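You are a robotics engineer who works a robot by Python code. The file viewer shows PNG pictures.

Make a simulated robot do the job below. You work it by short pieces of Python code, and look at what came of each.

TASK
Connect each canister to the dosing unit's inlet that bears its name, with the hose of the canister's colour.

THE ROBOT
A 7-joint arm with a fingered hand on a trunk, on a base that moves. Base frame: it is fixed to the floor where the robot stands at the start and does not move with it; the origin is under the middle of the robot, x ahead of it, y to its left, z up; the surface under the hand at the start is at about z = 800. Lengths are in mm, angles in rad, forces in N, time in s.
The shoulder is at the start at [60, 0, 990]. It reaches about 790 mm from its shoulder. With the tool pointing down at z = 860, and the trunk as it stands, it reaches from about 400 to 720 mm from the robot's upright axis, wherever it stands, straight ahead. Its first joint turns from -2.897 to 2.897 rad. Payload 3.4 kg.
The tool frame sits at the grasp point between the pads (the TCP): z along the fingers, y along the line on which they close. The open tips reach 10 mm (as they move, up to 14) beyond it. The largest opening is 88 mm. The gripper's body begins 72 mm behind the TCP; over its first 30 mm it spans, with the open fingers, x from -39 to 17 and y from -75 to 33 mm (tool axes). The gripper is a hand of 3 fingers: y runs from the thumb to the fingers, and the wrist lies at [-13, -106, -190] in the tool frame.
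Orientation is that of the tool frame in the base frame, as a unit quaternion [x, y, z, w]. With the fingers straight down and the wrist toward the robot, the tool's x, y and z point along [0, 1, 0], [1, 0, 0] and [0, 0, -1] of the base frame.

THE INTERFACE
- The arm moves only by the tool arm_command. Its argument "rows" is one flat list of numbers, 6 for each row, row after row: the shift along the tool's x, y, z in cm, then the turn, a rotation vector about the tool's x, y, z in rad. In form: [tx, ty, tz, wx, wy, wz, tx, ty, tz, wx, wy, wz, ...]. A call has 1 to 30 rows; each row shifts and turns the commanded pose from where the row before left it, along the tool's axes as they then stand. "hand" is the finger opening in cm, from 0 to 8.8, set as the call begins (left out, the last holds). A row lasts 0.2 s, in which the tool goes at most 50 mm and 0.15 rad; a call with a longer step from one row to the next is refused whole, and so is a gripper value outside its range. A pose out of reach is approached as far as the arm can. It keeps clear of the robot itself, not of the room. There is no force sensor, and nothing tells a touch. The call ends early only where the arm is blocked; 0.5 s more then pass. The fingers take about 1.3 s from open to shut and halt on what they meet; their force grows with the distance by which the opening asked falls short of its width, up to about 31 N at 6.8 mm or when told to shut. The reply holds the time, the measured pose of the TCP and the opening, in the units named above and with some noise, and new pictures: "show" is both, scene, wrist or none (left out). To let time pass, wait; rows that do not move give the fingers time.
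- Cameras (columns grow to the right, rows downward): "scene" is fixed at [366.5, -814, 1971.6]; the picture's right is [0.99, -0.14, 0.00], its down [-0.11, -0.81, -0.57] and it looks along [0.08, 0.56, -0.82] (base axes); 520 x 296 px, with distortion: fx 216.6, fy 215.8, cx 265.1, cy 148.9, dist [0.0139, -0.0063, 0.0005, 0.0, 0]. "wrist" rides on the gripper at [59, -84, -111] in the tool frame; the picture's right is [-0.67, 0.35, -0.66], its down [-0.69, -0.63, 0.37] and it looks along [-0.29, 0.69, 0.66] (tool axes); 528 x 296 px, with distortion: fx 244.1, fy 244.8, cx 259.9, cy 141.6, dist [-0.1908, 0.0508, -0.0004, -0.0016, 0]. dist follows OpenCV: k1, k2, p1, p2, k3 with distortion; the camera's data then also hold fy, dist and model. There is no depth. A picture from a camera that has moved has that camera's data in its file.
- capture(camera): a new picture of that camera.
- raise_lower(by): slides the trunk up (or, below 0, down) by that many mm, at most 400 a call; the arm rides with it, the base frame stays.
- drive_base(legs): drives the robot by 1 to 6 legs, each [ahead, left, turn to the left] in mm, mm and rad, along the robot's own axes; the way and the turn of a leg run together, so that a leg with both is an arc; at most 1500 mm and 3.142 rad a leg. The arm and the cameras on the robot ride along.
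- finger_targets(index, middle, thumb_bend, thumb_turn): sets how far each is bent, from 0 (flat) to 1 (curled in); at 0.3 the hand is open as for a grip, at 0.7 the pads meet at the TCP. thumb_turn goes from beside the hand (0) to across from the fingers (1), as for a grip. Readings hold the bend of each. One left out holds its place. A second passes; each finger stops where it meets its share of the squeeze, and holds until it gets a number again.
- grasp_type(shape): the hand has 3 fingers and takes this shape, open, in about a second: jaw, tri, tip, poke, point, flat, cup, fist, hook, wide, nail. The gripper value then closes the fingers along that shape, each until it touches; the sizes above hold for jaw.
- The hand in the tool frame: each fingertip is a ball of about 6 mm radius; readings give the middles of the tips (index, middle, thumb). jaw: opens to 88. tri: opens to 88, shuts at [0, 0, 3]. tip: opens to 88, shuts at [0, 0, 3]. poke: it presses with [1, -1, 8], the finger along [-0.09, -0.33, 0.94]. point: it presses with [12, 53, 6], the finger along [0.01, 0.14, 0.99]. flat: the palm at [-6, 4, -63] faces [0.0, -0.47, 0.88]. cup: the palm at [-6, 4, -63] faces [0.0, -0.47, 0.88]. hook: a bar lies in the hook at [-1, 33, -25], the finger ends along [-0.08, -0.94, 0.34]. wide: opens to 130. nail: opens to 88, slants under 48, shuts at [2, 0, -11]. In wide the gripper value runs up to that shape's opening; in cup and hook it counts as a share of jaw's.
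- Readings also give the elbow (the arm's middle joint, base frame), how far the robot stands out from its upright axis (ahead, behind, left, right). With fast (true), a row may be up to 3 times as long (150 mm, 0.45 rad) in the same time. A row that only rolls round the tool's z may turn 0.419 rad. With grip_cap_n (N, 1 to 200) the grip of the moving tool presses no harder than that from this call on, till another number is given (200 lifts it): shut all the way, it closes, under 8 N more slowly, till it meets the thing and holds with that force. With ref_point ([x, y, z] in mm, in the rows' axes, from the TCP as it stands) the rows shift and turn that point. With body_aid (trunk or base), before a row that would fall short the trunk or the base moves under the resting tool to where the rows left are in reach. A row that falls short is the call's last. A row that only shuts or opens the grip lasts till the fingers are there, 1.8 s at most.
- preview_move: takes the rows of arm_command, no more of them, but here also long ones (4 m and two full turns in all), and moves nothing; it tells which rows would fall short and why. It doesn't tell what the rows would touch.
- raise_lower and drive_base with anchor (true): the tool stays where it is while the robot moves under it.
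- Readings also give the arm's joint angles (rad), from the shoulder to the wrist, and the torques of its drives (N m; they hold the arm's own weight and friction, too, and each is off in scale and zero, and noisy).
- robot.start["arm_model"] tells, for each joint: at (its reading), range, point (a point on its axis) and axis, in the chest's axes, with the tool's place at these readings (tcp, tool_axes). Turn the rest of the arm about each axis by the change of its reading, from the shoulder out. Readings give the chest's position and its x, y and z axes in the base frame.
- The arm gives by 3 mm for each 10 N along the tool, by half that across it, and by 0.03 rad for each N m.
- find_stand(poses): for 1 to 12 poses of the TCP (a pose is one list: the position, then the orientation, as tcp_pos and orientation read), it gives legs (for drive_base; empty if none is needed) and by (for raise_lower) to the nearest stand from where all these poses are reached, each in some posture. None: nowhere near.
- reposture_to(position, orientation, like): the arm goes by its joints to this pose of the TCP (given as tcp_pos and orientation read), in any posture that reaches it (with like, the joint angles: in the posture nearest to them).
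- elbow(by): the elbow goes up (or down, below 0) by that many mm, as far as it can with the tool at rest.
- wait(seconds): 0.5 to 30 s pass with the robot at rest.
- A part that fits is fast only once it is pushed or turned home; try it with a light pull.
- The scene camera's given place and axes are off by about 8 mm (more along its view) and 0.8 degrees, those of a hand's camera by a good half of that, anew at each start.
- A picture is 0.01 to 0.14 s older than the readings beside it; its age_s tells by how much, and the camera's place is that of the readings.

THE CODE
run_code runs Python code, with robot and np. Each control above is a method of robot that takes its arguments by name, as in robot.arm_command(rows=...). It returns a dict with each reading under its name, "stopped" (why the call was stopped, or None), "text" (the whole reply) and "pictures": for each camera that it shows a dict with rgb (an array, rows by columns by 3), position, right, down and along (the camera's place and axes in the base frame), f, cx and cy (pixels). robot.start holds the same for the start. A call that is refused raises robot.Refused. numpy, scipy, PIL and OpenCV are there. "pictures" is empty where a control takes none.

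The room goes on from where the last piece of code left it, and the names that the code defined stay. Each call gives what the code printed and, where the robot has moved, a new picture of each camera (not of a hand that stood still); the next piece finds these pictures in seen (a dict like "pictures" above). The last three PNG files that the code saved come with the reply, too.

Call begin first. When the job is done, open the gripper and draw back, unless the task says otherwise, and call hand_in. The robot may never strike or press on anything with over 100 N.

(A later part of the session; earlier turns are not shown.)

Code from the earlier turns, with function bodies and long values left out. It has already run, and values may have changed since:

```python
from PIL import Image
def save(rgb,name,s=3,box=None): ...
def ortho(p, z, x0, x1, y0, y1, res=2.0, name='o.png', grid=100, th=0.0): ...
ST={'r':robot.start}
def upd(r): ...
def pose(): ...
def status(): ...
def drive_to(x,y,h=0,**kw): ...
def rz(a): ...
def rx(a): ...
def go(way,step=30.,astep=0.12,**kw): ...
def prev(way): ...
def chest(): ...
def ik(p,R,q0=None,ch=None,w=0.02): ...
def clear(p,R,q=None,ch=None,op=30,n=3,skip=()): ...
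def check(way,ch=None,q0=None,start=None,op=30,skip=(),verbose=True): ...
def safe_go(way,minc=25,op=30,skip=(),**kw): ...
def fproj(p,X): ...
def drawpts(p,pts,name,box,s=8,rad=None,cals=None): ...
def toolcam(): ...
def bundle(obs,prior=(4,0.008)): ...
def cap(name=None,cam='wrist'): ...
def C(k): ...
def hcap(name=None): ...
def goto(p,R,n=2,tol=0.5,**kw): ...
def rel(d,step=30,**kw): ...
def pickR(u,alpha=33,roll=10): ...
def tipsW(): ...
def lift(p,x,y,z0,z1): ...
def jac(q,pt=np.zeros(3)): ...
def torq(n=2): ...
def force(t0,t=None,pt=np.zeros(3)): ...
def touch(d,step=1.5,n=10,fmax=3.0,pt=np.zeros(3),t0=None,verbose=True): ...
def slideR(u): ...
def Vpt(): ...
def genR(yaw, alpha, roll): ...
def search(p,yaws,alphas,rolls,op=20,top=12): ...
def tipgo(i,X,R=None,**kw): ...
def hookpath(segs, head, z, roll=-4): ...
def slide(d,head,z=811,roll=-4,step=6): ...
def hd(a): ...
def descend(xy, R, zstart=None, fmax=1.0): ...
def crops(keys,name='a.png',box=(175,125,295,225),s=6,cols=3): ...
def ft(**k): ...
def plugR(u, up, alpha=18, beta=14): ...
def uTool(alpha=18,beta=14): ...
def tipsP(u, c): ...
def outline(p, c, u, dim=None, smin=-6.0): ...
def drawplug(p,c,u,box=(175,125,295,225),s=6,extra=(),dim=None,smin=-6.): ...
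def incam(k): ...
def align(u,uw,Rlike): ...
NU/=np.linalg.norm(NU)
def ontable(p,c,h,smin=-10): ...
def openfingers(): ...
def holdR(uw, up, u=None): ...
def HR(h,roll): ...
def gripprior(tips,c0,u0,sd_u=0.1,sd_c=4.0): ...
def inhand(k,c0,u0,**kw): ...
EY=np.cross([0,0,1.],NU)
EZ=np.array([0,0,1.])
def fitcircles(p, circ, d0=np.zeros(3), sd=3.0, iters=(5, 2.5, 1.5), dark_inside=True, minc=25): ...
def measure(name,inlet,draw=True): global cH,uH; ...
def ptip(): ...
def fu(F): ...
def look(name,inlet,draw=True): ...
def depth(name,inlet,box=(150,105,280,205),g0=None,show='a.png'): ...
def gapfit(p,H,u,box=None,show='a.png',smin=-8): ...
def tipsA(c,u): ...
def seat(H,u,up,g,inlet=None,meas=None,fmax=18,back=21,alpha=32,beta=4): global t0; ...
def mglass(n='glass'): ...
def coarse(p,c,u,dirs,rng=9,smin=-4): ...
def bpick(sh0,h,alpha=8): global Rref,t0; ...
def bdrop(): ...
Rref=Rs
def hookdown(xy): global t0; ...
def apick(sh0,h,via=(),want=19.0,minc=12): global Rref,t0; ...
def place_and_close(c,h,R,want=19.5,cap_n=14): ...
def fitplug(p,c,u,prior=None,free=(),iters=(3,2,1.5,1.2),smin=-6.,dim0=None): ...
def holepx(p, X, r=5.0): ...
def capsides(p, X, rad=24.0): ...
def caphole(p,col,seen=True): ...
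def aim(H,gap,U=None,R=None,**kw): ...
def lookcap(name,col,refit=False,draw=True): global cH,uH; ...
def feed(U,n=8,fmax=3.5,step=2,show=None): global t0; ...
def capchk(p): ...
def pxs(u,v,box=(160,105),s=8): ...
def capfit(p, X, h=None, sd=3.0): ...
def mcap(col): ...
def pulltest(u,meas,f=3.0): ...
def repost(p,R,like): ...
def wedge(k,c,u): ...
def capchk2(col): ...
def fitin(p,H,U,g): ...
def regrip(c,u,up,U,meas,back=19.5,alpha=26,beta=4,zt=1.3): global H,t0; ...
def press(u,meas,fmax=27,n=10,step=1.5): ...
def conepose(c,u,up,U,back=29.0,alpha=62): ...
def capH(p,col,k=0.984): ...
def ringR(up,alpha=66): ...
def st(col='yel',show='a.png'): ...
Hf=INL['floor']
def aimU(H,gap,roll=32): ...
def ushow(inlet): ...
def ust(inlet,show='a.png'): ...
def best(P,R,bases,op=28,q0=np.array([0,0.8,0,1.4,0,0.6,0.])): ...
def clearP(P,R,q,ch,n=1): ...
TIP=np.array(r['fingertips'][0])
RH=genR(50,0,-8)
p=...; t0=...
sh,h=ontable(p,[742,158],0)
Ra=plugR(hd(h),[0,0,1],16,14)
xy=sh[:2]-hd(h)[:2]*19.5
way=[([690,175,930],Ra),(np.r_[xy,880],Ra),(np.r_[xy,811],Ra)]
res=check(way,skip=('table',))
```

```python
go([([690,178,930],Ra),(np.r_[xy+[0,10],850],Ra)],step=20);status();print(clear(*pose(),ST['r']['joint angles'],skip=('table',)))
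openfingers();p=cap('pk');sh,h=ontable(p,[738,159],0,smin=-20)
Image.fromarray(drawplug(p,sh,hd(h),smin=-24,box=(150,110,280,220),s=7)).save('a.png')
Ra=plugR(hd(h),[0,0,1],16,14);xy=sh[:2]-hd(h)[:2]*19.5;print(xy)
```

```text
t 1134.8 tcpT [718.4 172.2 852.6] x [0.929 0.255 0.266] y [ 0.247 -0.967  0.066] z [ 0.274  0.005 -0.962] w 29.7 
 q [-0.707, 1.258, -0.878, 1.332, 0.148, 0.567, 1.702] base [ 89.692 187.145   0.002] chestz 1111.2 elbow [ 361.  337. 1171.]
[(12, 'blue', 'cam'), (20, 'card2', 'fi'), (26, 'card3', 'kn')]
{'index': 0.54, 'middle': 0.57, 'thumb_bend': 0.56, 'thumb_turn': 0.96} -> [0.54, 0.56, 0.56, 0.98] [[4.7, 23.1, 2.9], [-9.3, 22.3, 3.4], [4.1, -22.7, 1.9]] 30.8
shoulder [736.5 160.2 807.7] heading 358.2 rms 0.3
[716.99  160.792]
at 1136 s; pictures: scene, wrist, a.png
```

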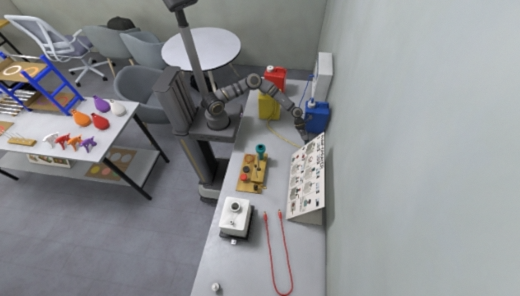

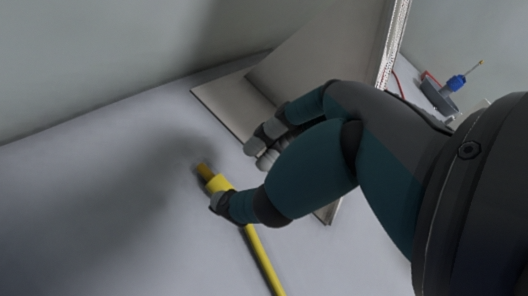

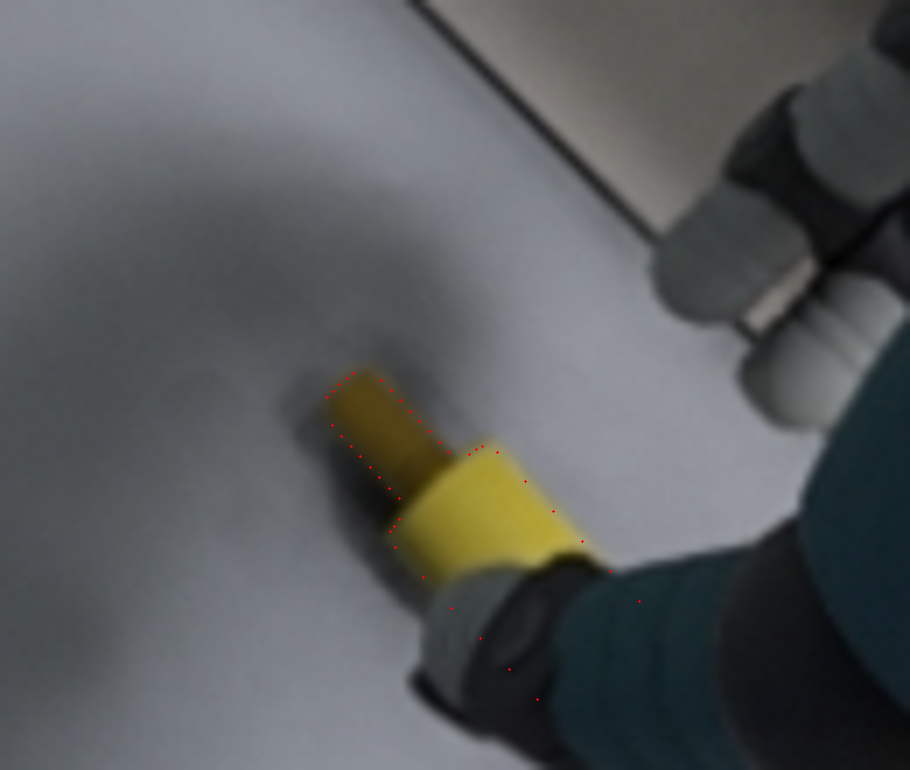

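```python
def apick2(sh,h,roll=3,want=19.5,cap_n=14,tg=(0.69,0.73,0.71),ftouch=1.0):
    global t0,Rref
    R=plugR(hd(h),np.array([0,0,1.])*np.cos(np.radians(roll))+hd(h+90)*np.sin(np.radians(roll)),16,14);Rref=R
    xy=sh[:2]-hd(h)[:2]*want
    t0=descend(xy,R,fmax=0.6);c=sh
    for i in range(3):
        p=cap('pk');c,h=ontable(p,c,h,smin=-6);p0,R0=p['tcp'];e=(c-p0)@hd(h)-want;l=(c-p0)@hd(h+90)
        print('along err',round(e,1),'side',round(l,1),'tcp z',p0[2].round(1))
        if abs(e)<1.2 and abs(l)<2.0: break
        rel([0,0,2.5]);rel(hd(h)*e+hd(h+90)*l);touch([0,0,-1],0.8,6,0.7,verbose=False)
    rel([0,0,1.0]);ft(index=0.60,middle=0.63,thumb_bend=0.62)
    touch([0,0,-1],0.7,7,ftouch);print(tipsP(hd(h),c))
    upd(robot.arm_command(rows=[0]*6,grip_cap_n=cap_n))
    ft(index=tg[0],middle=tg[1],thumb_bend=tg[2]);upd(robot.wait(seconds=1));p=cap('g0');c,h=ontable(p,c,h,smin=-4);p0,R0=p['tcp'];c0=R0.T@(c-p0);u0=R0.T@hd(h);print(tipsP(hd(h),c))
    rel([0,0,12],step=4);cap('g1');a=inhand('g1',c0,u0);print('wedge',wedge('g1',*a));upd(robot.wait(seconds=4));cap('g2');a=inhand('g2',*a);print(ST['r']['fingertips'],ST['r']['width'],'wedge',wedge('g2',*a))
    Image.fromarray(np.hstack([drawplug(incam('g0'),c0,u0,smin=-4),drawplug(incam('g2'),*a,smin=-4)])).save('a.png');return a
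cH,uH=apick2(sh,h,roll=3);status();print(clear(*pose(),ST['r']['joint angles'],op=15,skip=('table',)))
```

```text
0 [716.7 160.1 813.3] F [-0.  0.  0.] w 30.8 tipz [814.4 810.3 809.9]
1 [718.2 159.3 813.2] F [0.  0.  1.4] w 31.0 tipz [814.3 810.2 808.5]
shoulder [736.4 162.8 807.7] heading 358.5 rms 0.49
along err -0.7 side 1.2 tcp z 811.3
{'index': 0.6, 'middle': 0.63, 'thumb_bend': 0.62} -> [0.6, 0.63, 0.62, 0.98] [[5.6, 17.2, 2.9], [-8.9, 13.8, 2.5], [5.2, -15.8, 2.7]] 18.3
0 [717.8 159.3 813.1] F [-0.1  0.1  0.4] w 18.3 tipz [813.7 810.1 810. ]
1 [717.6 159.9 811. ] F [0.1 0.1 0.3] w 18.1 tipz [811.6 808.  807.1]
2 [717.6 160.4 811.9] F [ 0.7 -0.1  2.2] w 18.2 tipz [812.5 807.9 808.6]
[[ -8.8  18.4 812.5]
 [-24.4  19.4 807.9]
 [-16.5 -13.2 808.6]]
{'index': 0.69, 'middle': 0.73, 'thumb_bend': 0.71} -> [0.65, 0.72, 0.68, 0.99] [[5.5, 9.3, 4.5], [-10.2, 4.9, -0.5], [4.0, -15.9, 4.5]] 10.4
shoulder [736.3 164.8 807.7] heading 355.3 rms 0.39
[[-10.6  13.5 813.1]
 [-27.7  13.8 813.3]
 [-18.  -10.8 810.6]]
in hand: shoulder [16.   2.3 11.2] u [0.82 0.4  0.41] tip [29.1  8.7 17.7] rms 0.15 fingers s [ -9.2 -26.1 -17. ] d [12.3 12.5 12.3] r 3.74 8.03
wedge 2.1
in hand: shoulder [15.3  1.  11.1] u [0.812 0.378 0.444] tip [28.3  7.  18.2] rms 0.14 fingers s [ -8.6 -25.4 -17.5] d [13.  12.8 12.8] r 3.71 7.97
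[[4.8, 9.7, 3.7], [-9.6, 3.3, -2.4], [6.4, -17.3, 3.6]] 10.9 wedge 1.5
t 1159.8 tcpT [717.9 159.2 820.8] x [0.943 0.22  0.25 ] y [ 0.197 -0.974  0.116] z [ 0.269 -0.06  -0.961] w 10.9 
 q [-0.696, 1.393, -0.906, 1.241, 0.154, 0.613, 1.798] base [ 89.692 187.145   0.002] chestz 1111.2 elbow [ 366.  335. 1136.]
[(9, 'blue', 'fore'), (12, 'card', 'fi'), (12, 'card2', 'fi')]
at 1160 s; pictures: scene, wrist, a.png
```

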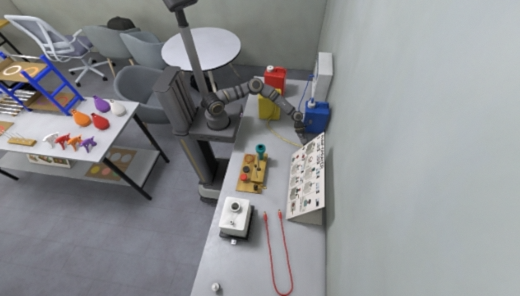

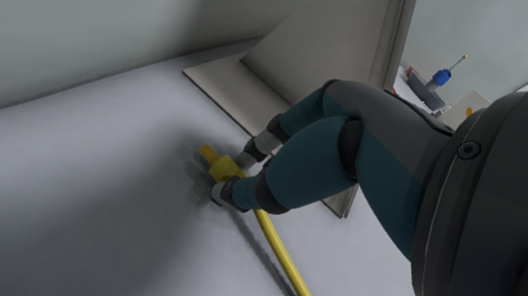

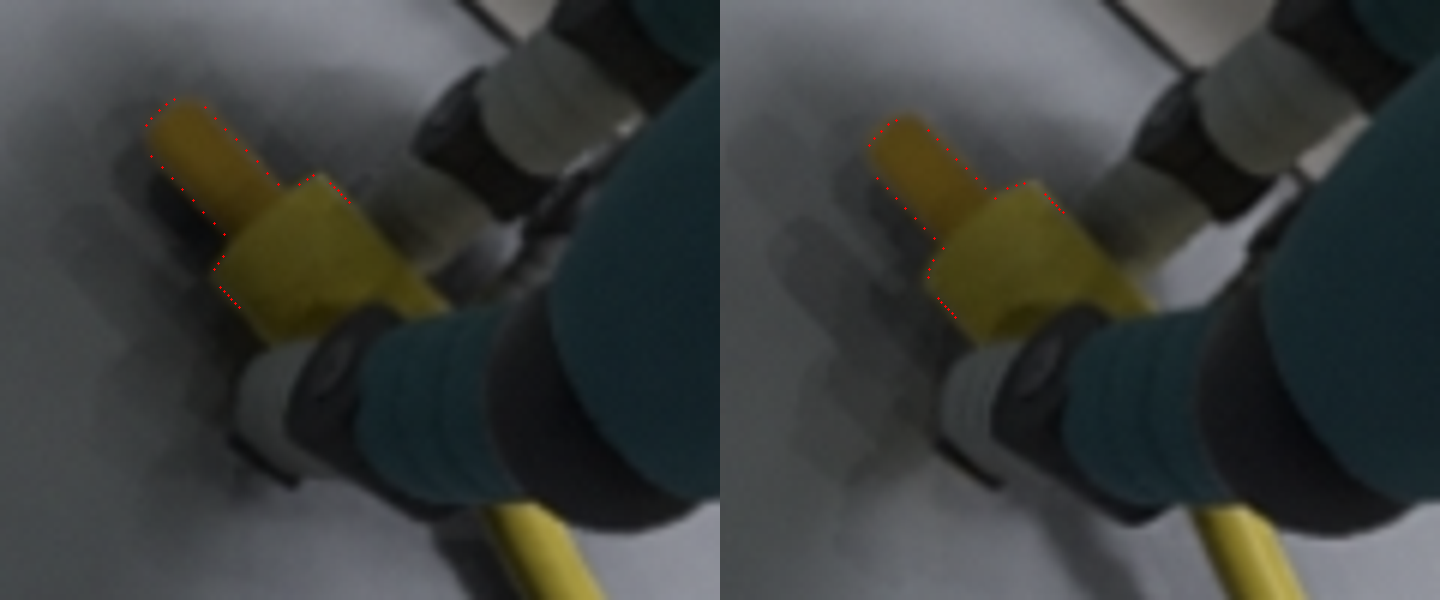

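```python
p0,R0=pose()
go([([660,172,828],None),([590,200,840],None)],step=15);cap('g3');cH,uH=inhand('g3',cH,uH);print(ST['r']['fingertips'],ST['r']['width'],'wedge',wedge('g3',cH,uH))
r=safe_go([([585,230,960],rz(25)@R0),([590,260,1050],rz(50)@R0)],op=15,skip=('table',),minc=15,step=18,astep=0.08);status()
for i in range(2):
    upd(robot.wait(seconds=3));cap('g4');a=inhand('g4',cH,uH);print(ST['r']['fingertips'],ST['r']['width'],'wedge',wedge('g4',*a))
Image.fromarray(np.hstack([drawplug(incam('g3'),cH,uH,smin=-4),drawplug(incam('g4'),cH,uH,smin=-4)])).save('a.png')
ps=cap('sc',cam='scene');save(ps['rgb'],'c.png',7,box=(215,45,355,185))
```

```text
in hand: shoulder [15.4  0.8 10.7] u [0.83  0.369 0.418] tip [28.7  6.7 17.4] rms 0.14 fingers s [ -8.5 -25.3 -17.2] d [13.  12.7 12.9] r 3.72 7.45
[[4.8, 9.7, 3.7], [-9.6, 3.3, -2.4], [6.4, -17.3, 3.6]] 10.9 wedge 1.6
t 1165.7 tcpT [ 588.1  262.5 1049.3] x [0.433 0.868 0.245] y [ 0.874 -0.471  0.124] z [ 0.222  0.16  -0.962] w 10.9 
 q [-1.728, 0.241, -1.552, 2.185, -0.443, 0.241, 1.229] base [ 89.692 187.145   0.002] chestz 1111.0 elbow [ 172.  258. 1362.]
in hand: shoulder [15.4  0.9 11. ] u [0.831 0.374 0.411] tip [28.7  6.9 17.6] rms 0.09 fingers s [ -8.5 -25.4 -17.3] d [13.1 12.9 12.9] r 3.73 7.7
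[[4.8, 9.7, 3.7], [-9.6, 3.3, -2.4], [6.4, -17.3, 3.6]] 10.9 wedge 2.0
in hand: shoulder [15.4  0.9 11.1] u [0.83  0.376 0.412] tip [28.7  6.9 17.7] rms 0.11 fingers s [ -8.6 -25.4 -17.4] d [13.1 12.9 12.9] r 3.75 7.7
[[4.8, 9.7, 3.7], [-9.6, 3.3, -2.4], [6.4, -17.3, 3.6]] 10.9 wedge 2.0
at 1172 s; pictures: scene, wrist, a.png, c.png
```

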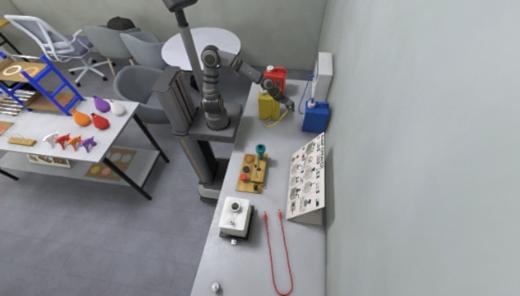

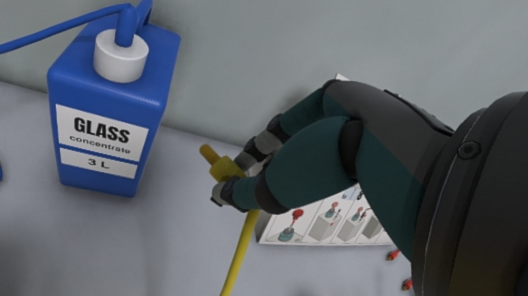

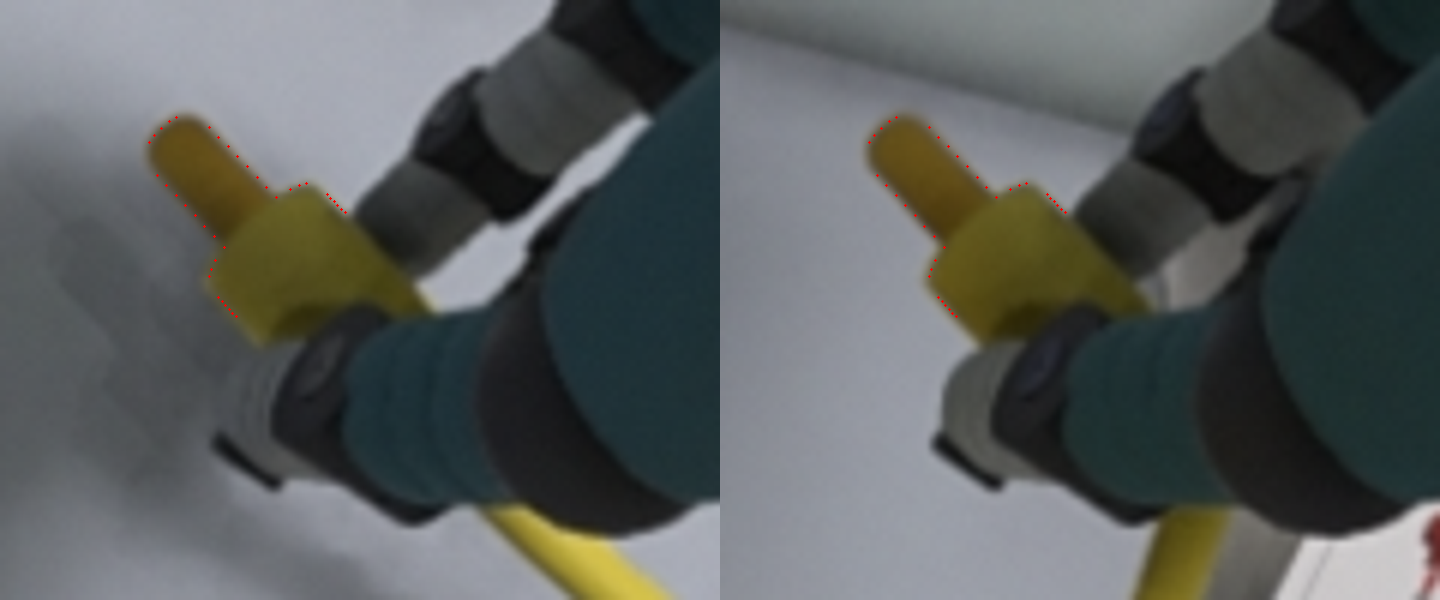

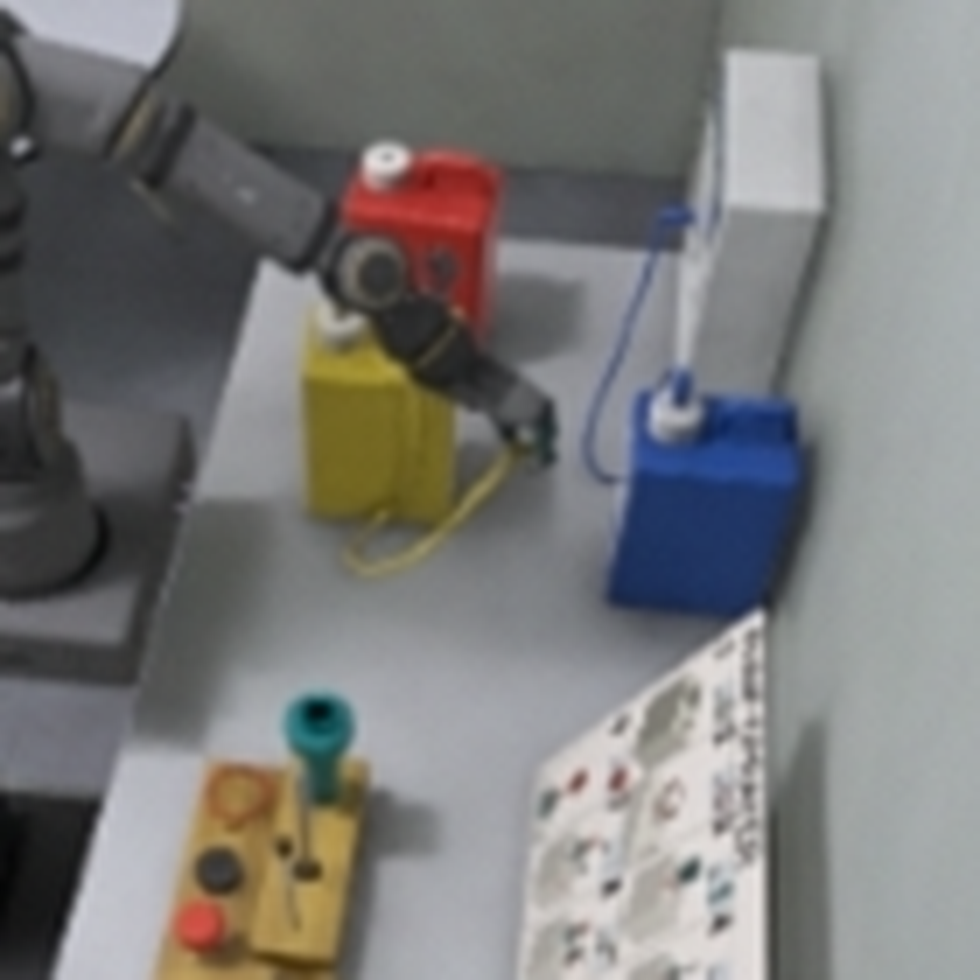

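```python
cH,uH=a
r=safe_go([([615,290,1100],HR(75,10))],op=15,minc=15,step=18,astep=0.08);status()
p0,R0=pose();q=ST['r']['joint angles'];cp,cR=chest()
print([clear(p0+[0,dy,0],R0,q,(cp+[0,dy,0],cR),op=15,n=1)[0] for dy in range(0,330,40)])
t0=torq(2)
r=drive_to(90,370);status();print(force(t0,torq(1)).round(1))
ps=cap('sc',cam='scene');save(ps['rgb'],'c.png',7,box=(215,45,355,185))
```

```text
t 1174.1 tcpT [ 616.   289.2 1100.3] x [-0.117  0.887  0.447] y [0.992 0.126 0.01 ] z [-0.047  0.444 -0.895] w 10.7 
 q [-0.74, 0.237, -0.857, 1.84, 1.051, 0.764, -0.672] base [ 89.692 187.145   0.002] chestz 1111.0 elbow [ 229.  228. 1358.]
[(64, 'bluetop', 'fi'), (44, 'bluetop', 'fi'), (42, 'bluetop', 'fi'), (42, 'bluetop', 'fi'), (46, 'bluetop', 'fi'), (69, 'bluetop', 'fi'), (90, 'yelarch', 'thb'), (93, 'unit', 'fi'), (90, 'unit', 'fi')]
t 1177.0 tcpT [ 618.9  470.5 1100. ] x [-0.112  0.89   0.443] y [0.993 0.12  0.011] z [-0.044  0.441 -0.897] w 10.7 
 q [-0.738, 0.239, -0.857, 1.836, 1.051, 0.766, -0.668] base [ 89.518 371.433   0.008] chestz 1110.3 elbow [ 228.  409. 1360.]
[ 0.2 -0.  -0.1]
at 1178 s; pictures: scene, wrist, c.png
```

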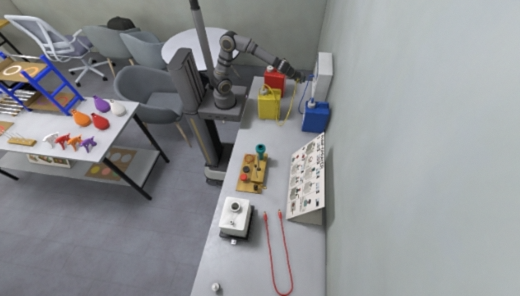

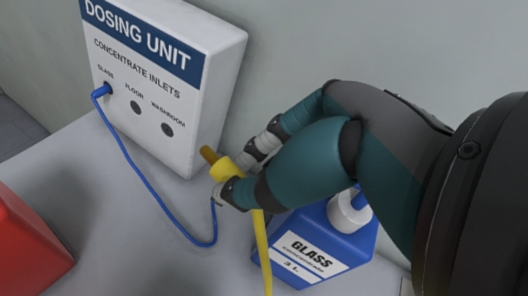

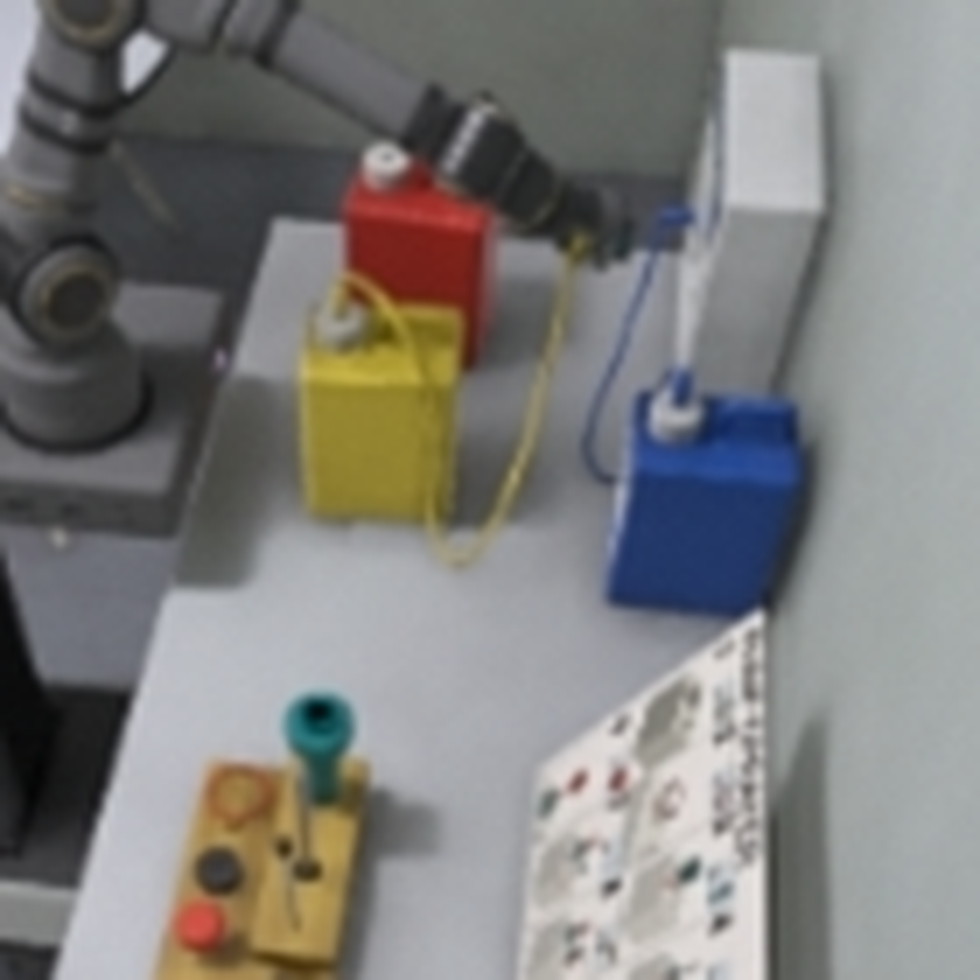

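```python
r=safe_go([([720,480,1150],HR(60,5))],op=15,minc=15,step=18,astep=0.08);status()
r=safe_go([([660,500,1100],HR(50,5))],op=15,minc=15,step=18,astep=0.08);status()
p0,R0=pose();q=ST['r']['joint angles'];cp,cR=chest()
print([clear(p0+[0,dy,0],R0,q,(cp+[0,dy,0],cR),op=15,n=1)[0] for dy in range(0,170,40)])
r=drive_to(90,515);status()
RF=holdR(NU,rx(32)@[0,0,1]);pf=Hf-NU*45-RF@ptip()
res=check([([655,680,1040],HR(20,-10)),([pf[0]-3,pf[1],1000],RF),(pf,RF),(Hf+NU*16-RF@ptip(),RF)],op=15)
ps=cap('sc',cam='scene');save(ps['rgb'],'c.png',7,box=(215,25,355,165))
```

```text
t 1179.8 tcpT [ 720.5  478.5 1149.1] x [0.088 0.906 0.415] y [ 0.986 -0.137  0.091] z [ 0.139  0.401 -0.905] w 10.7 
 q [-0.714, 0.522, -0.897, 1.405, 0.983, 0.723, -0.22] base [ 89.546 371.337   0.008] chestz 1110.4 elbow [ 278.  450. 1327.]
t 1181.7 tcpT [ 657.8  502.  1101.5] x [0.24  0.882 0.406] y [ 0.949 -0.3    0.092] z [ 0.203  0.363 -0.909] w 10.6 
 q [-1.208, 0.365, -1.15, 1.838, 0.789, 0.38, 0.038] base [ 89.546 371.337   0.008] chestz 1110.7 elbow [ 217.  461. 1347.]
[(62, 'bluetop', 'fi'), (85, 'unit', 'fi'), (65, 'unit', 'fi'), (61, 'unit', 'fi'), (61, 'unit', 'fi')]
t 1183.3 tcpT [ 660.9  640.7 1101. ] x [0.248 0.88  0.406] y [ 0.947 -0.309  0.092] z [ 0.206  0.361 -0.909] w 10.6 
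 q [-1.208, 0.363, -1.152, 1.84, 0.787, 0.38, 0.038] base [ 94.977 517.555  -0.013] chestz 1110.9 elbow [ 219.  604. 1352.]
  -> [ 655.  680. 1040.] ikerr 0.0 q [-1.59  1.3  -1.57  1.77  0.76  0.58  1.01] worst (55, 'redtop', 'cuff')
  -> [ 664.  711. 1000.] ikerr 0.0 q [-1.4   1.1  -1.4   1.67  1.07  0.76  1.3 ] worst (52, 'redtop', 'cuff')
  -> [667. 711. 909.] ikerr 0.0 q [-1.32  1.22 -1.21  1.68  1.22  0.58  1.25] worst (-5, 'redtop', 'fore')
  -> [728. 710. 909.] ikerr 0.0 q [-1.11  1.33 -1.22  1.36  1.18  0.68  1.35] worst (1, 'unit', 'fi')
at 1183 s; pictures: scene, wrist, c.png
```

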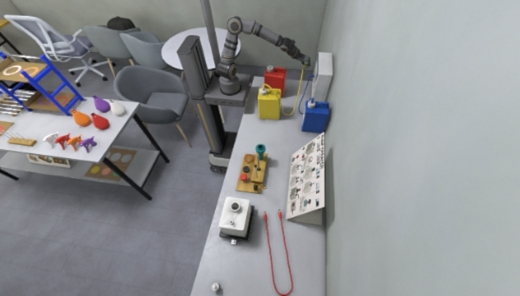

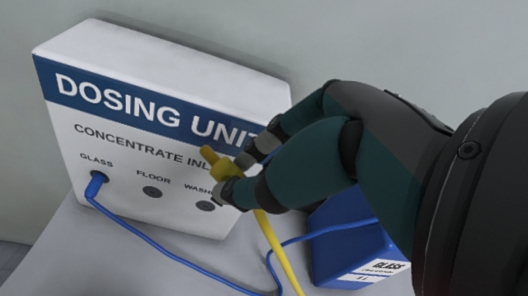

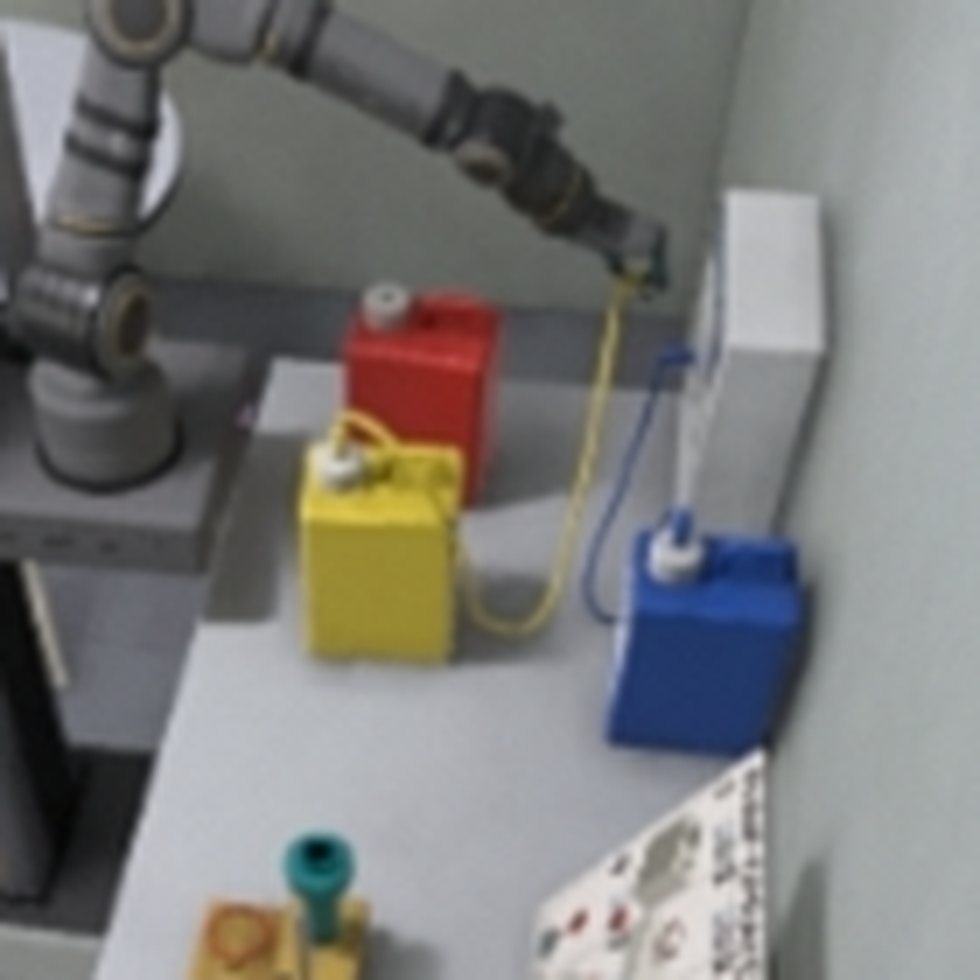

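```python
qe=np.array([-0.6,0.8,-0.3,1.45,0,0.6,1.9])
for roll in (15,24,32,40,48):
    R=holdR(NU,rx(roll)@[0,0,1]);out=[]
    for gap in (25,-12):
        P=Hf-NU*gap-R@ptip();q,e=ik(P,R,qe);out.append(clear(P,R,q,op=15,n=3))
    print(roll,out,q.round(2))
```

```text
15 [[(22, 'redtop', 'fore'), (27, 'red', 'w2'), (42, 'unit', 'fi')], [(5, 'unit', 'fi'), (22, 'redtop', 'fore'), (51, 'red', 'fore')]] [-0.88  1.07 -0.61  1.21 -0.24  0.68  2.17]
24 [[(11, 'redtop', 'fore'), (29, 'red', 'w2'), (42, 'unit', 'fi')], [(5, 'unit', 'fi'), (23, 'redtop', 'fore'), (53, 'red', 'fore')]] [-0.82  0.99 -0.56  1.31 -0.15  0.54  2.12]
32 [[(8, 'redtop', 'fore'), (28, 'red', 'w2'), (42, 'unit', 'fi')], [(5, 'unit', 'fi'), (25, 'redtop', 'fore'), (53, 'red', 'fore')]] [-0.75  0.93 -0.48  1.38 -0.07  0.43  2.06]
40 [[(6, 'redtop', 'fore'), (26, 'red', 'w2'), (42, 'unit', 'fi')], [(5, 'unit', 'fi'), (26, 'redtop', 'fore'), (51, 'red', 'fore')]] [-0.63  0.88 -0.36  1.44  0.01  0.33  1.97]
48 [[(2, 'redtop', 'fore'), (22, 'red', 'w2'), (42, 'unit', 'fi')], [(5, 'unit', 'fi'), (25, 'redtop', 'fore'), (46, 'red', 'fore')]] [-0.46  0.84 -0.18  1.49  0.07  0.23  1.87]
at 1183 s; pictures: none, as the robot has not moved
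```

```python
UU=NU.copy();RF=holdR(UU,rx(26)@[0,0,1]);pf=Hf-NU*20-RF@ptip()
r=safe_go([([670,690,1060],HR(20,-10))],op=15,minc=15,step=18,astep=0.08);status()
upd(robot.elbow(by=100));status()
r=safe_go([([pf[0],pf[1],1000],RF)],op=15,minc=15,step=18,astep=0.08)
upd(robot.elbow(by=60));status()
r=safe_go([(pf,RF)],op=15,minc=5,step=12);status();print(clear(*pose(),ST['r']['joint angles'],op=15))
p,H,e,uw=measure('uf6','floor');LAST='uf6';print('wedge',wedge('uf6',cH,uH),ST['r']['fingertips'])
```

```text
t 1185.6 tcpT [ 669.1  688.8 1059. ] x [0.621 0.724 0.3  ] y [ 0.647 -0.689  0.326] z [ 0.443 -0.008 -0.897] w 10.6 
 q [-1.536, 1.276, -1.578, 1.66, 0.71, 0.639, 1.038] base [ 95.006 517.459  -0.013] chestz 1110.9 elbow [ 196.  761. 1188.]
t 1187.3 tcpT [ 670.7  690.8 1060.4] x [0.617 0.728 0.3  ] y [ 0.648 -0.686  0.331] z [ 0.446 -0.009 -0.895] w 10.2 
 q [-1.407, 0.792, -1.119, 1.655, -0.384, 0.569, 1.782] base [ 95.006 517.459  -0.013] chestz 1110.6 elbow [ 215.  701. 1283.]
t 1191.0 tcpT [690.8 711.4 999. ] x [0.837 0.194 0.513] y [ 0.362 -0.898 -0.252] z [ 0.411  0.396 -0.821] w 10.0 
 q [-0.819, 0.667, -0.464, 1.485, -0.326, 0.649, 2.159] base [ 95.006 517.459  -0.013] chestz 1110.4 elbow [ 290.  641. 1297.]
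t 1193.0 tcpT [692.5 708.5 909.5] x [0.831 0.193 0.521] y [ 0.365 -0.897 -0.249] z [ 0.42   0.397 -0.816] w 10.0 
 q [-0.836, 0.866, -0.492, 1.508, -0.321, 0.456, 2.274] base [ 95.006 517.459  -0.013] chestz 1110.4 elbow [ 312.  665. 1257.]
[(14, 'redtop', 'fore'), (32, 'red', 'w2'), (37, 'unit', 'fi')]
in hand: shoulder [14.4  1.2 12.4] u [0.82  0.377 0.431] tip [27.5  7.2 19.3] rms 0.16 fingers s [ -8.4 -26.5 -16.9] d [13.  11.4 12.2] r 3.64 7.52
face shift [-0.  -0.7 -0.6] [33 48 48] 0.13 0.63 | tip-hole: in -18.7 left -2.1 up -2.4 tilt left 0.3 up -1.2
wedge 2.7 [[4.8, 9.7, 3.7], [-10.6, 1.7, -2.1], [5.9, -16.1, 4.5]]
at 1193 s; pictures: scene, wrist, a.png
```

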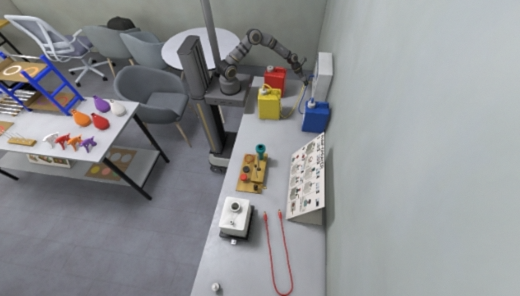

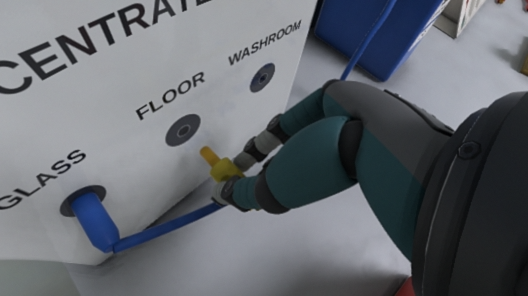

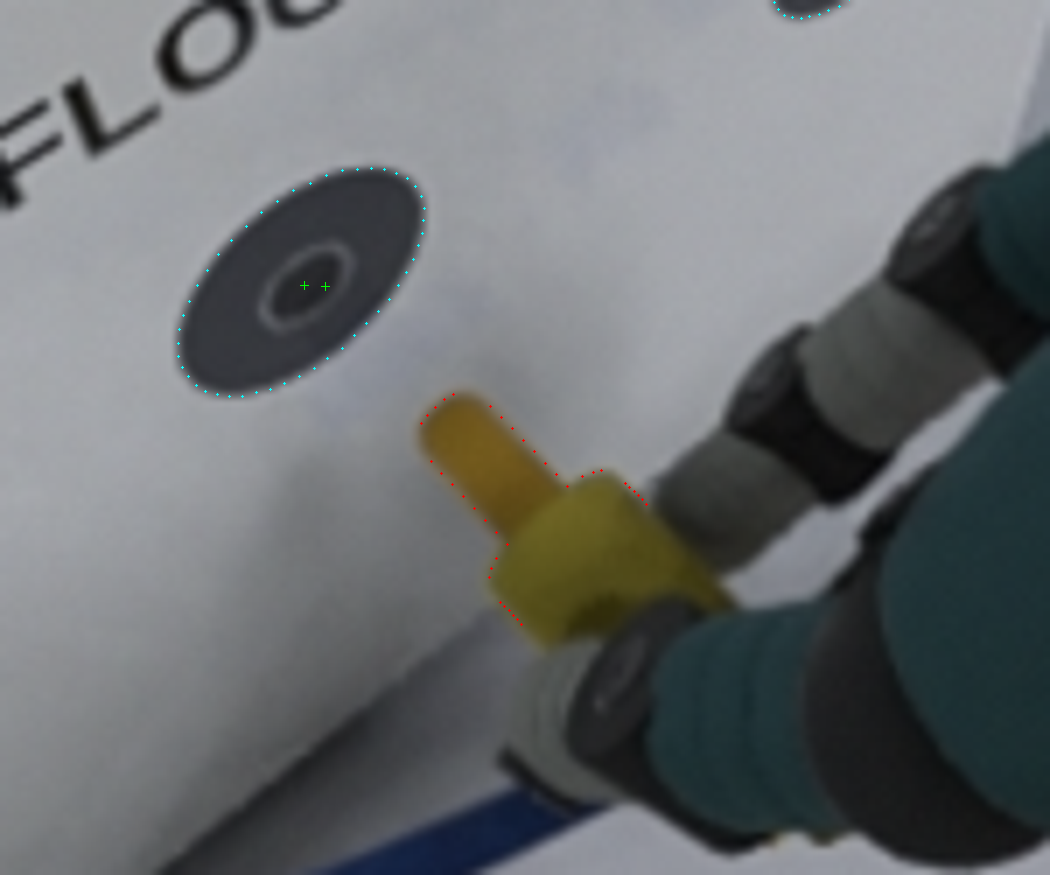

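```python
aimU(H,10.5,26);p,H,e,uw=measure('uf7','floor');LAST='uf7'
cH=(cH+np.array([15.2,0.9,11.4]))/2
aimU(H+[0,0,0.3],2.5,26);p,H,e,uw=look('uf8','floor');LAST='uf8'
if np.hypot(e@EY,e@EZ-0.3)>0.6:
    aimU(H+[0,0,0.3],2.0,26);p,H,e,uw=look('uf8','floor')
t0=torq(2)
def ufeed(inlet,n=6,step=1.3,fmax=1.2,tgt=(0,0.3)):
    e=None
    for i in range(n):
        d=NU*step
        if e is not None: d=d+np.clip(EY*(tgt[0]-e@EY)+EZ*(tgt[1]-e@EZ),-1,1)*0.6
        rel(d);F,g,e=ust(inlet)
        if -F@NU>fmax: break
    return F,g,e
F,g,e=ufeed('floor')
```

```text
in hand: shoulder [14.3  1.1 12.4] u [0.824 0.376 0.423] tip [27.5  7.1 19.2] rms 0.16 fingers s [ -8.3 -26.5 -16.8] d [13.1 11.5 12.2] r 3.67 7.65
face shift [0.8 1.4 0. ] [35 48 48] 0.19 0.59 | tip-hole: in -12.3 left 1.2 up 0.8 tilt left 0.1 up 0.6
face shift [-0.7  1.4  0.7] [35 44 48] 0.18 | tip-hole: in -3.0 left 0.0 up -0.7 tilt left -0.2 up -0.1 w 10.0
face shift [ 0.3  1.6 -0.1] [33 43 48] 0.18 | tip-hole: in -1.2 left -0.4 up 0.3 tilt left -0.2 up -0.1 w 10.0
F [ 0.3  0.  -0.2] w 9.9 model in 0.8 left 0.3 up 1.0 [[5.0, 10.0, 4.0], [-11.0, 2.0, -2.0], [6.0, -16.0, 4.0]] gap shoulder to face 15.4 score 28.1
F [-0.   0.1  0. ] w 10.3 model in 1.7 left -0.4 up -0.1 [[6.0, 8.0, 4.0], [-11.0, 2.0, -2.0], [6.0, -17.0, 3.0]] gap shoulder to face 14.8 score 27.5
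F [-0.1  0.   0.3] w 10.3 model in 2.9 left -0.1 up -0.0 [[6.0, 8.0, 4.0], [-11.0, 2.0, -2.0], [6.0, -17.0, 3.0]] gap shoulder to face 13.8 score 30.3
F [-1.4 -0.2 -0.5] w 10.3 model in 4.2 left -0.2 up 0.2 [[6.0, 8.0, 4.0], [-11.0, 2.0, -2.0], [5.0, -17.0, 4.0]] gap shoulder to face 12.8 score 27.2
at 1201 s; pictures: scene, wrist, a.png
```

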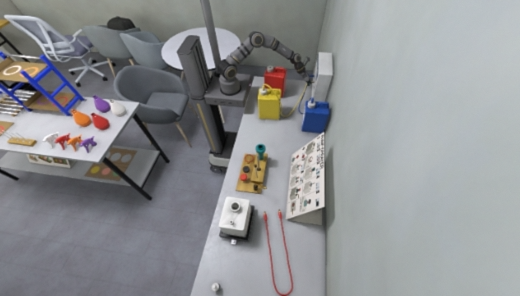

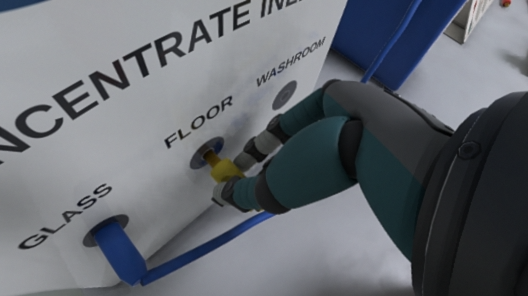

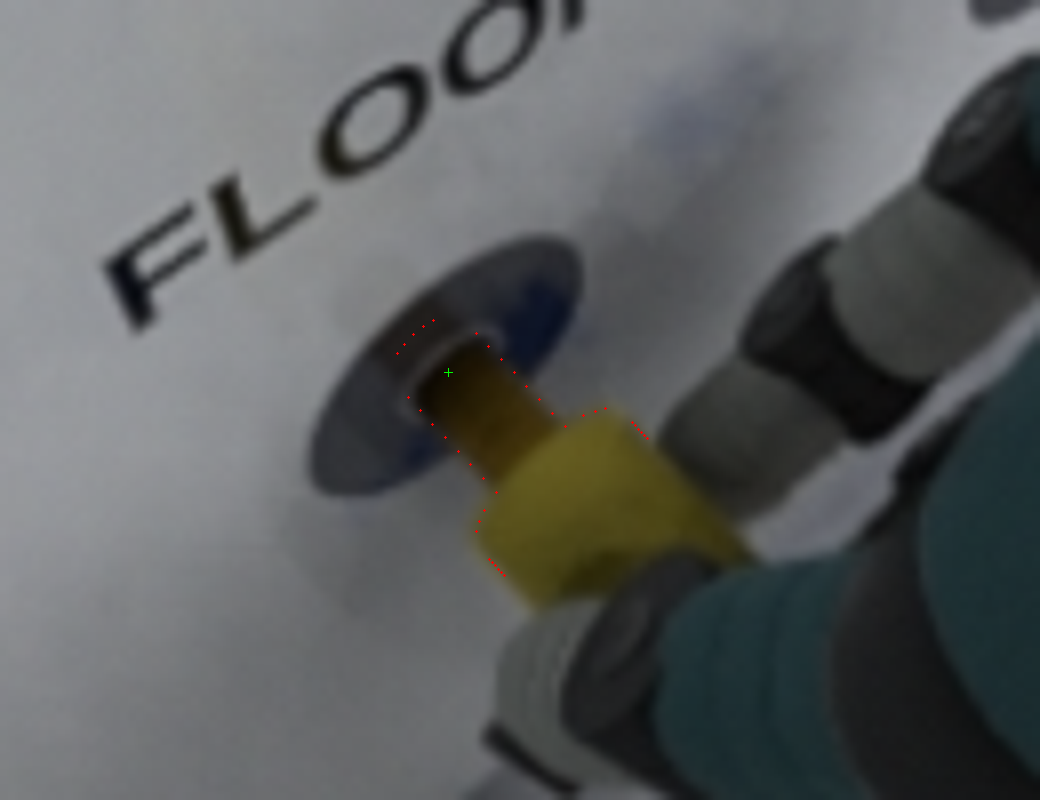

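```python
rel(NU*0.8-EZ*0.6);F,g,e=ust('floor')
rel(NU*1.2+np.clip(np.r_[0,F[1:]]*0.8,-.8,.8));F,g,e=ust('floor')
```

```text
F [-1.4 -0.1 -0.4] w 10.3 model in 4.4 left -0.1 up 0.4 [[6.0, 8.0, 4.0], [-11.0, 2.0, -2.0], [5.0, -17.0, 4.0]] gap shoulder to face 12.6 score 27.6
F [-2.4 -0.2  0. ] w 10.3 model in 4.6 left -0.0 up 0.4 [[6.0, 8.0, 4.0], [-11.0, 2.0, -2.0], [5.0, -17.0, 4.0]] gap shoulder to face 12.4 score 26.9
at 1203 s; pictures: scene, wrist, a.png
```

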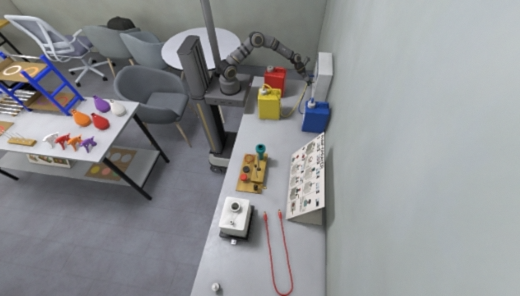

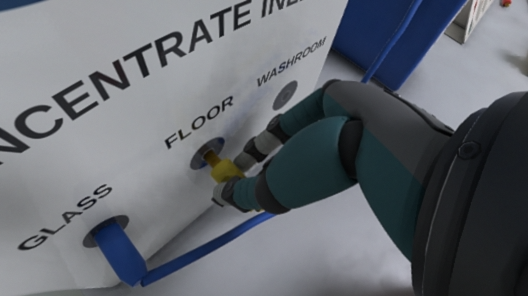

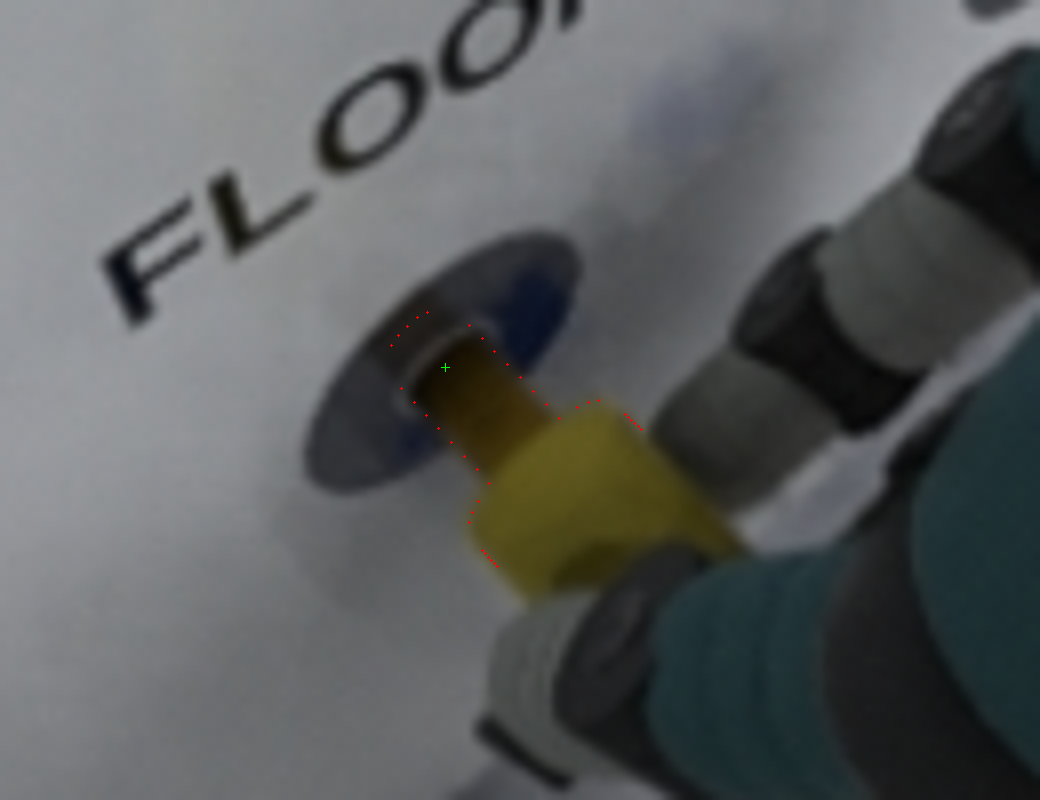

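```python
g0=g
for d in (-EZ*1.3,EZ*2.6,-EZ*1.3+EY*1.2,-EY*2.4,EY*1.2):
    rel(d);F,g,e=ust('floor')
    if g<g0-1.0: break
```

```text
F [-2.2 -0.2  1. ] w 10.2 model in 5.2 left -0.2 up -1.4 [[6.0, 8.0, 4.0], [-11.0, 2.0, -2.0], [5.0, -17.0, 4.0]] gap shoulder to face 12.6 score 25.7
F [-2.  -0.1 -1. ] w 10.3 model in 5.9 left -0.3 up 0.9 [[6.0, 8.0, 4.0], [-11.0, 2.0, -2.0], [5.0, -17.0, 4.0]] gap shoulder to face 11.6 score 24.8
F [-2.5 -0.7  0.1] w 10.3 model in 5.9 left -0.4 up 1.2 [[6.0, 8.0, 4.0], [-11.0, 2.0, -2.0], [5.0, -17.0, 4.0]] gap shoulder to face 11.4 score 25.3
F [-0.9  1.  -0.2] w 10.3 model in 6.2 left -0.7 up -0.1 [[6.0, 8.0, 4.0], [-11.0, 2.0, -2.0], [5.0, -17.0, 5.0]] gap shoulder to face 11.6 score 26.1
F [-1.7 -0.4 -0.5] w 9.6 model in 6.2 left -1.5 up -0.1 [[5.0, 7.0, 5.0], [-11.0, 2.0, -2.0], [5.0, -17.0, 5.0]] gap shoulder to face 11.8 score 25.6
at 1208 s; pictures: scene, wrist, a.png
```

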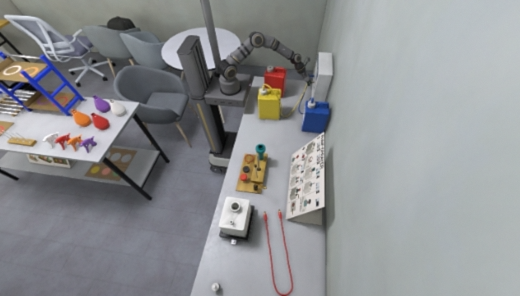

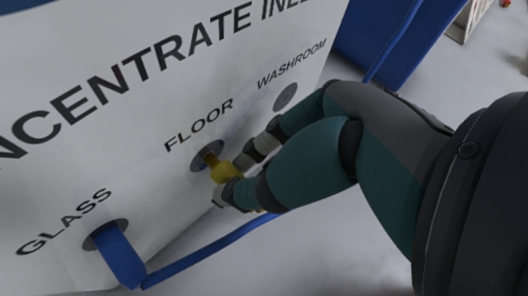

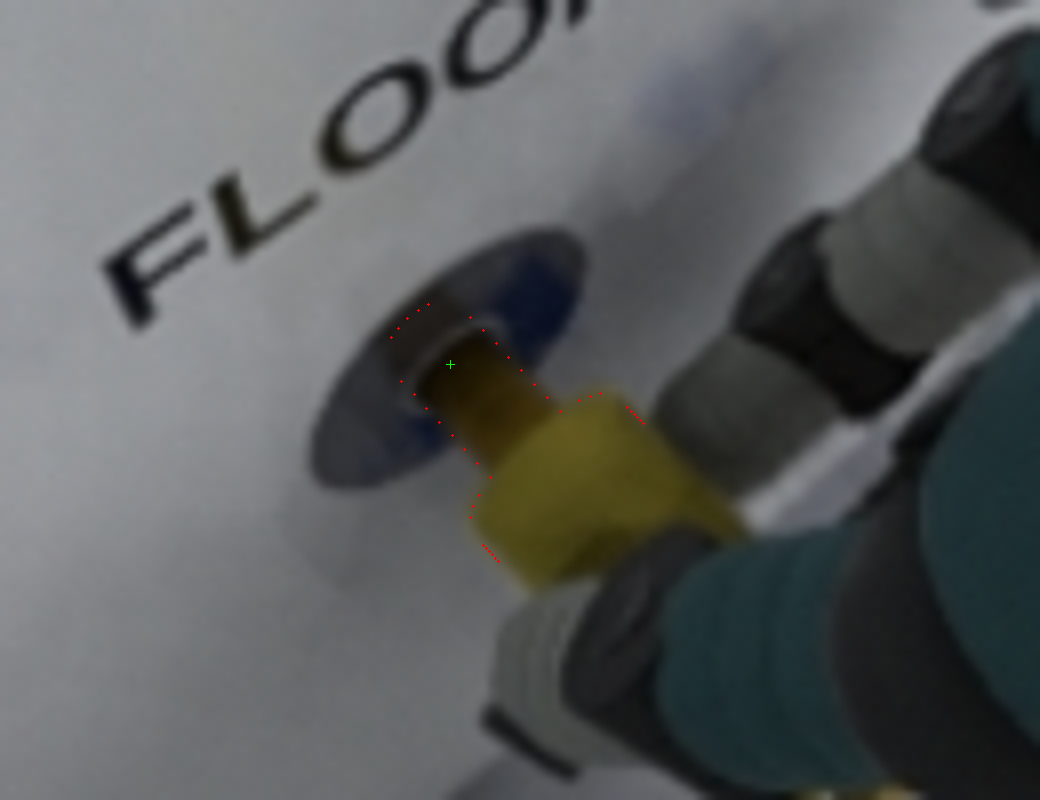

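```python
gs=[g]
for i in range(6):
    rel(NU*1.5+np.clip(np.r_[0,F[1:]]*0.8,-.8,.8));F,g,e=ust('floor');gs.append(g)
    if -F[0]>7 or (16.1-g)<e@NU-4.5: break
```

```text
F [-3.1 -0.4  0.6] w 9.5 model in 6.7 left -1.3 up -0.7 [[5.0, 7.0, 5.0], [-10.0, 3.0, -3.0], [5.0, -18.0, 5.0]] gap shoulder to face 11.6 score 27.6
F [-4.5 -0.4 -0.6] w 9.5 model in 7.5 left -1.7 up -0.2 [[5.0, 7.0, 5.0], [-10.0, 3.0, -3.0], [5.0, -17.0, 5.0]] gap shoulder to face 11.4 score 26.5
F [-4.8  0.2 -0. ] w 9.6 model in 8.6 left -2.2 up -0.4 [[5.0, 6.0, 4.0], [-10.0, 3.0, -3.0], [5.0, -17.0, 5.0]] gap shoulder to face 11.4 score 25.2
F [-5.4 -0.7  0.1] w 9.6 model in 9.3 left -2.1 up -0.3 [[5.0, 6.0, 4.0], [-10.0, 3.0, -3.0], [5.0, -17.0, 5.0]] gap shoulder to face 11.4 score 25.9
at 1212 s; pictures: scene, wrist, a.png
```

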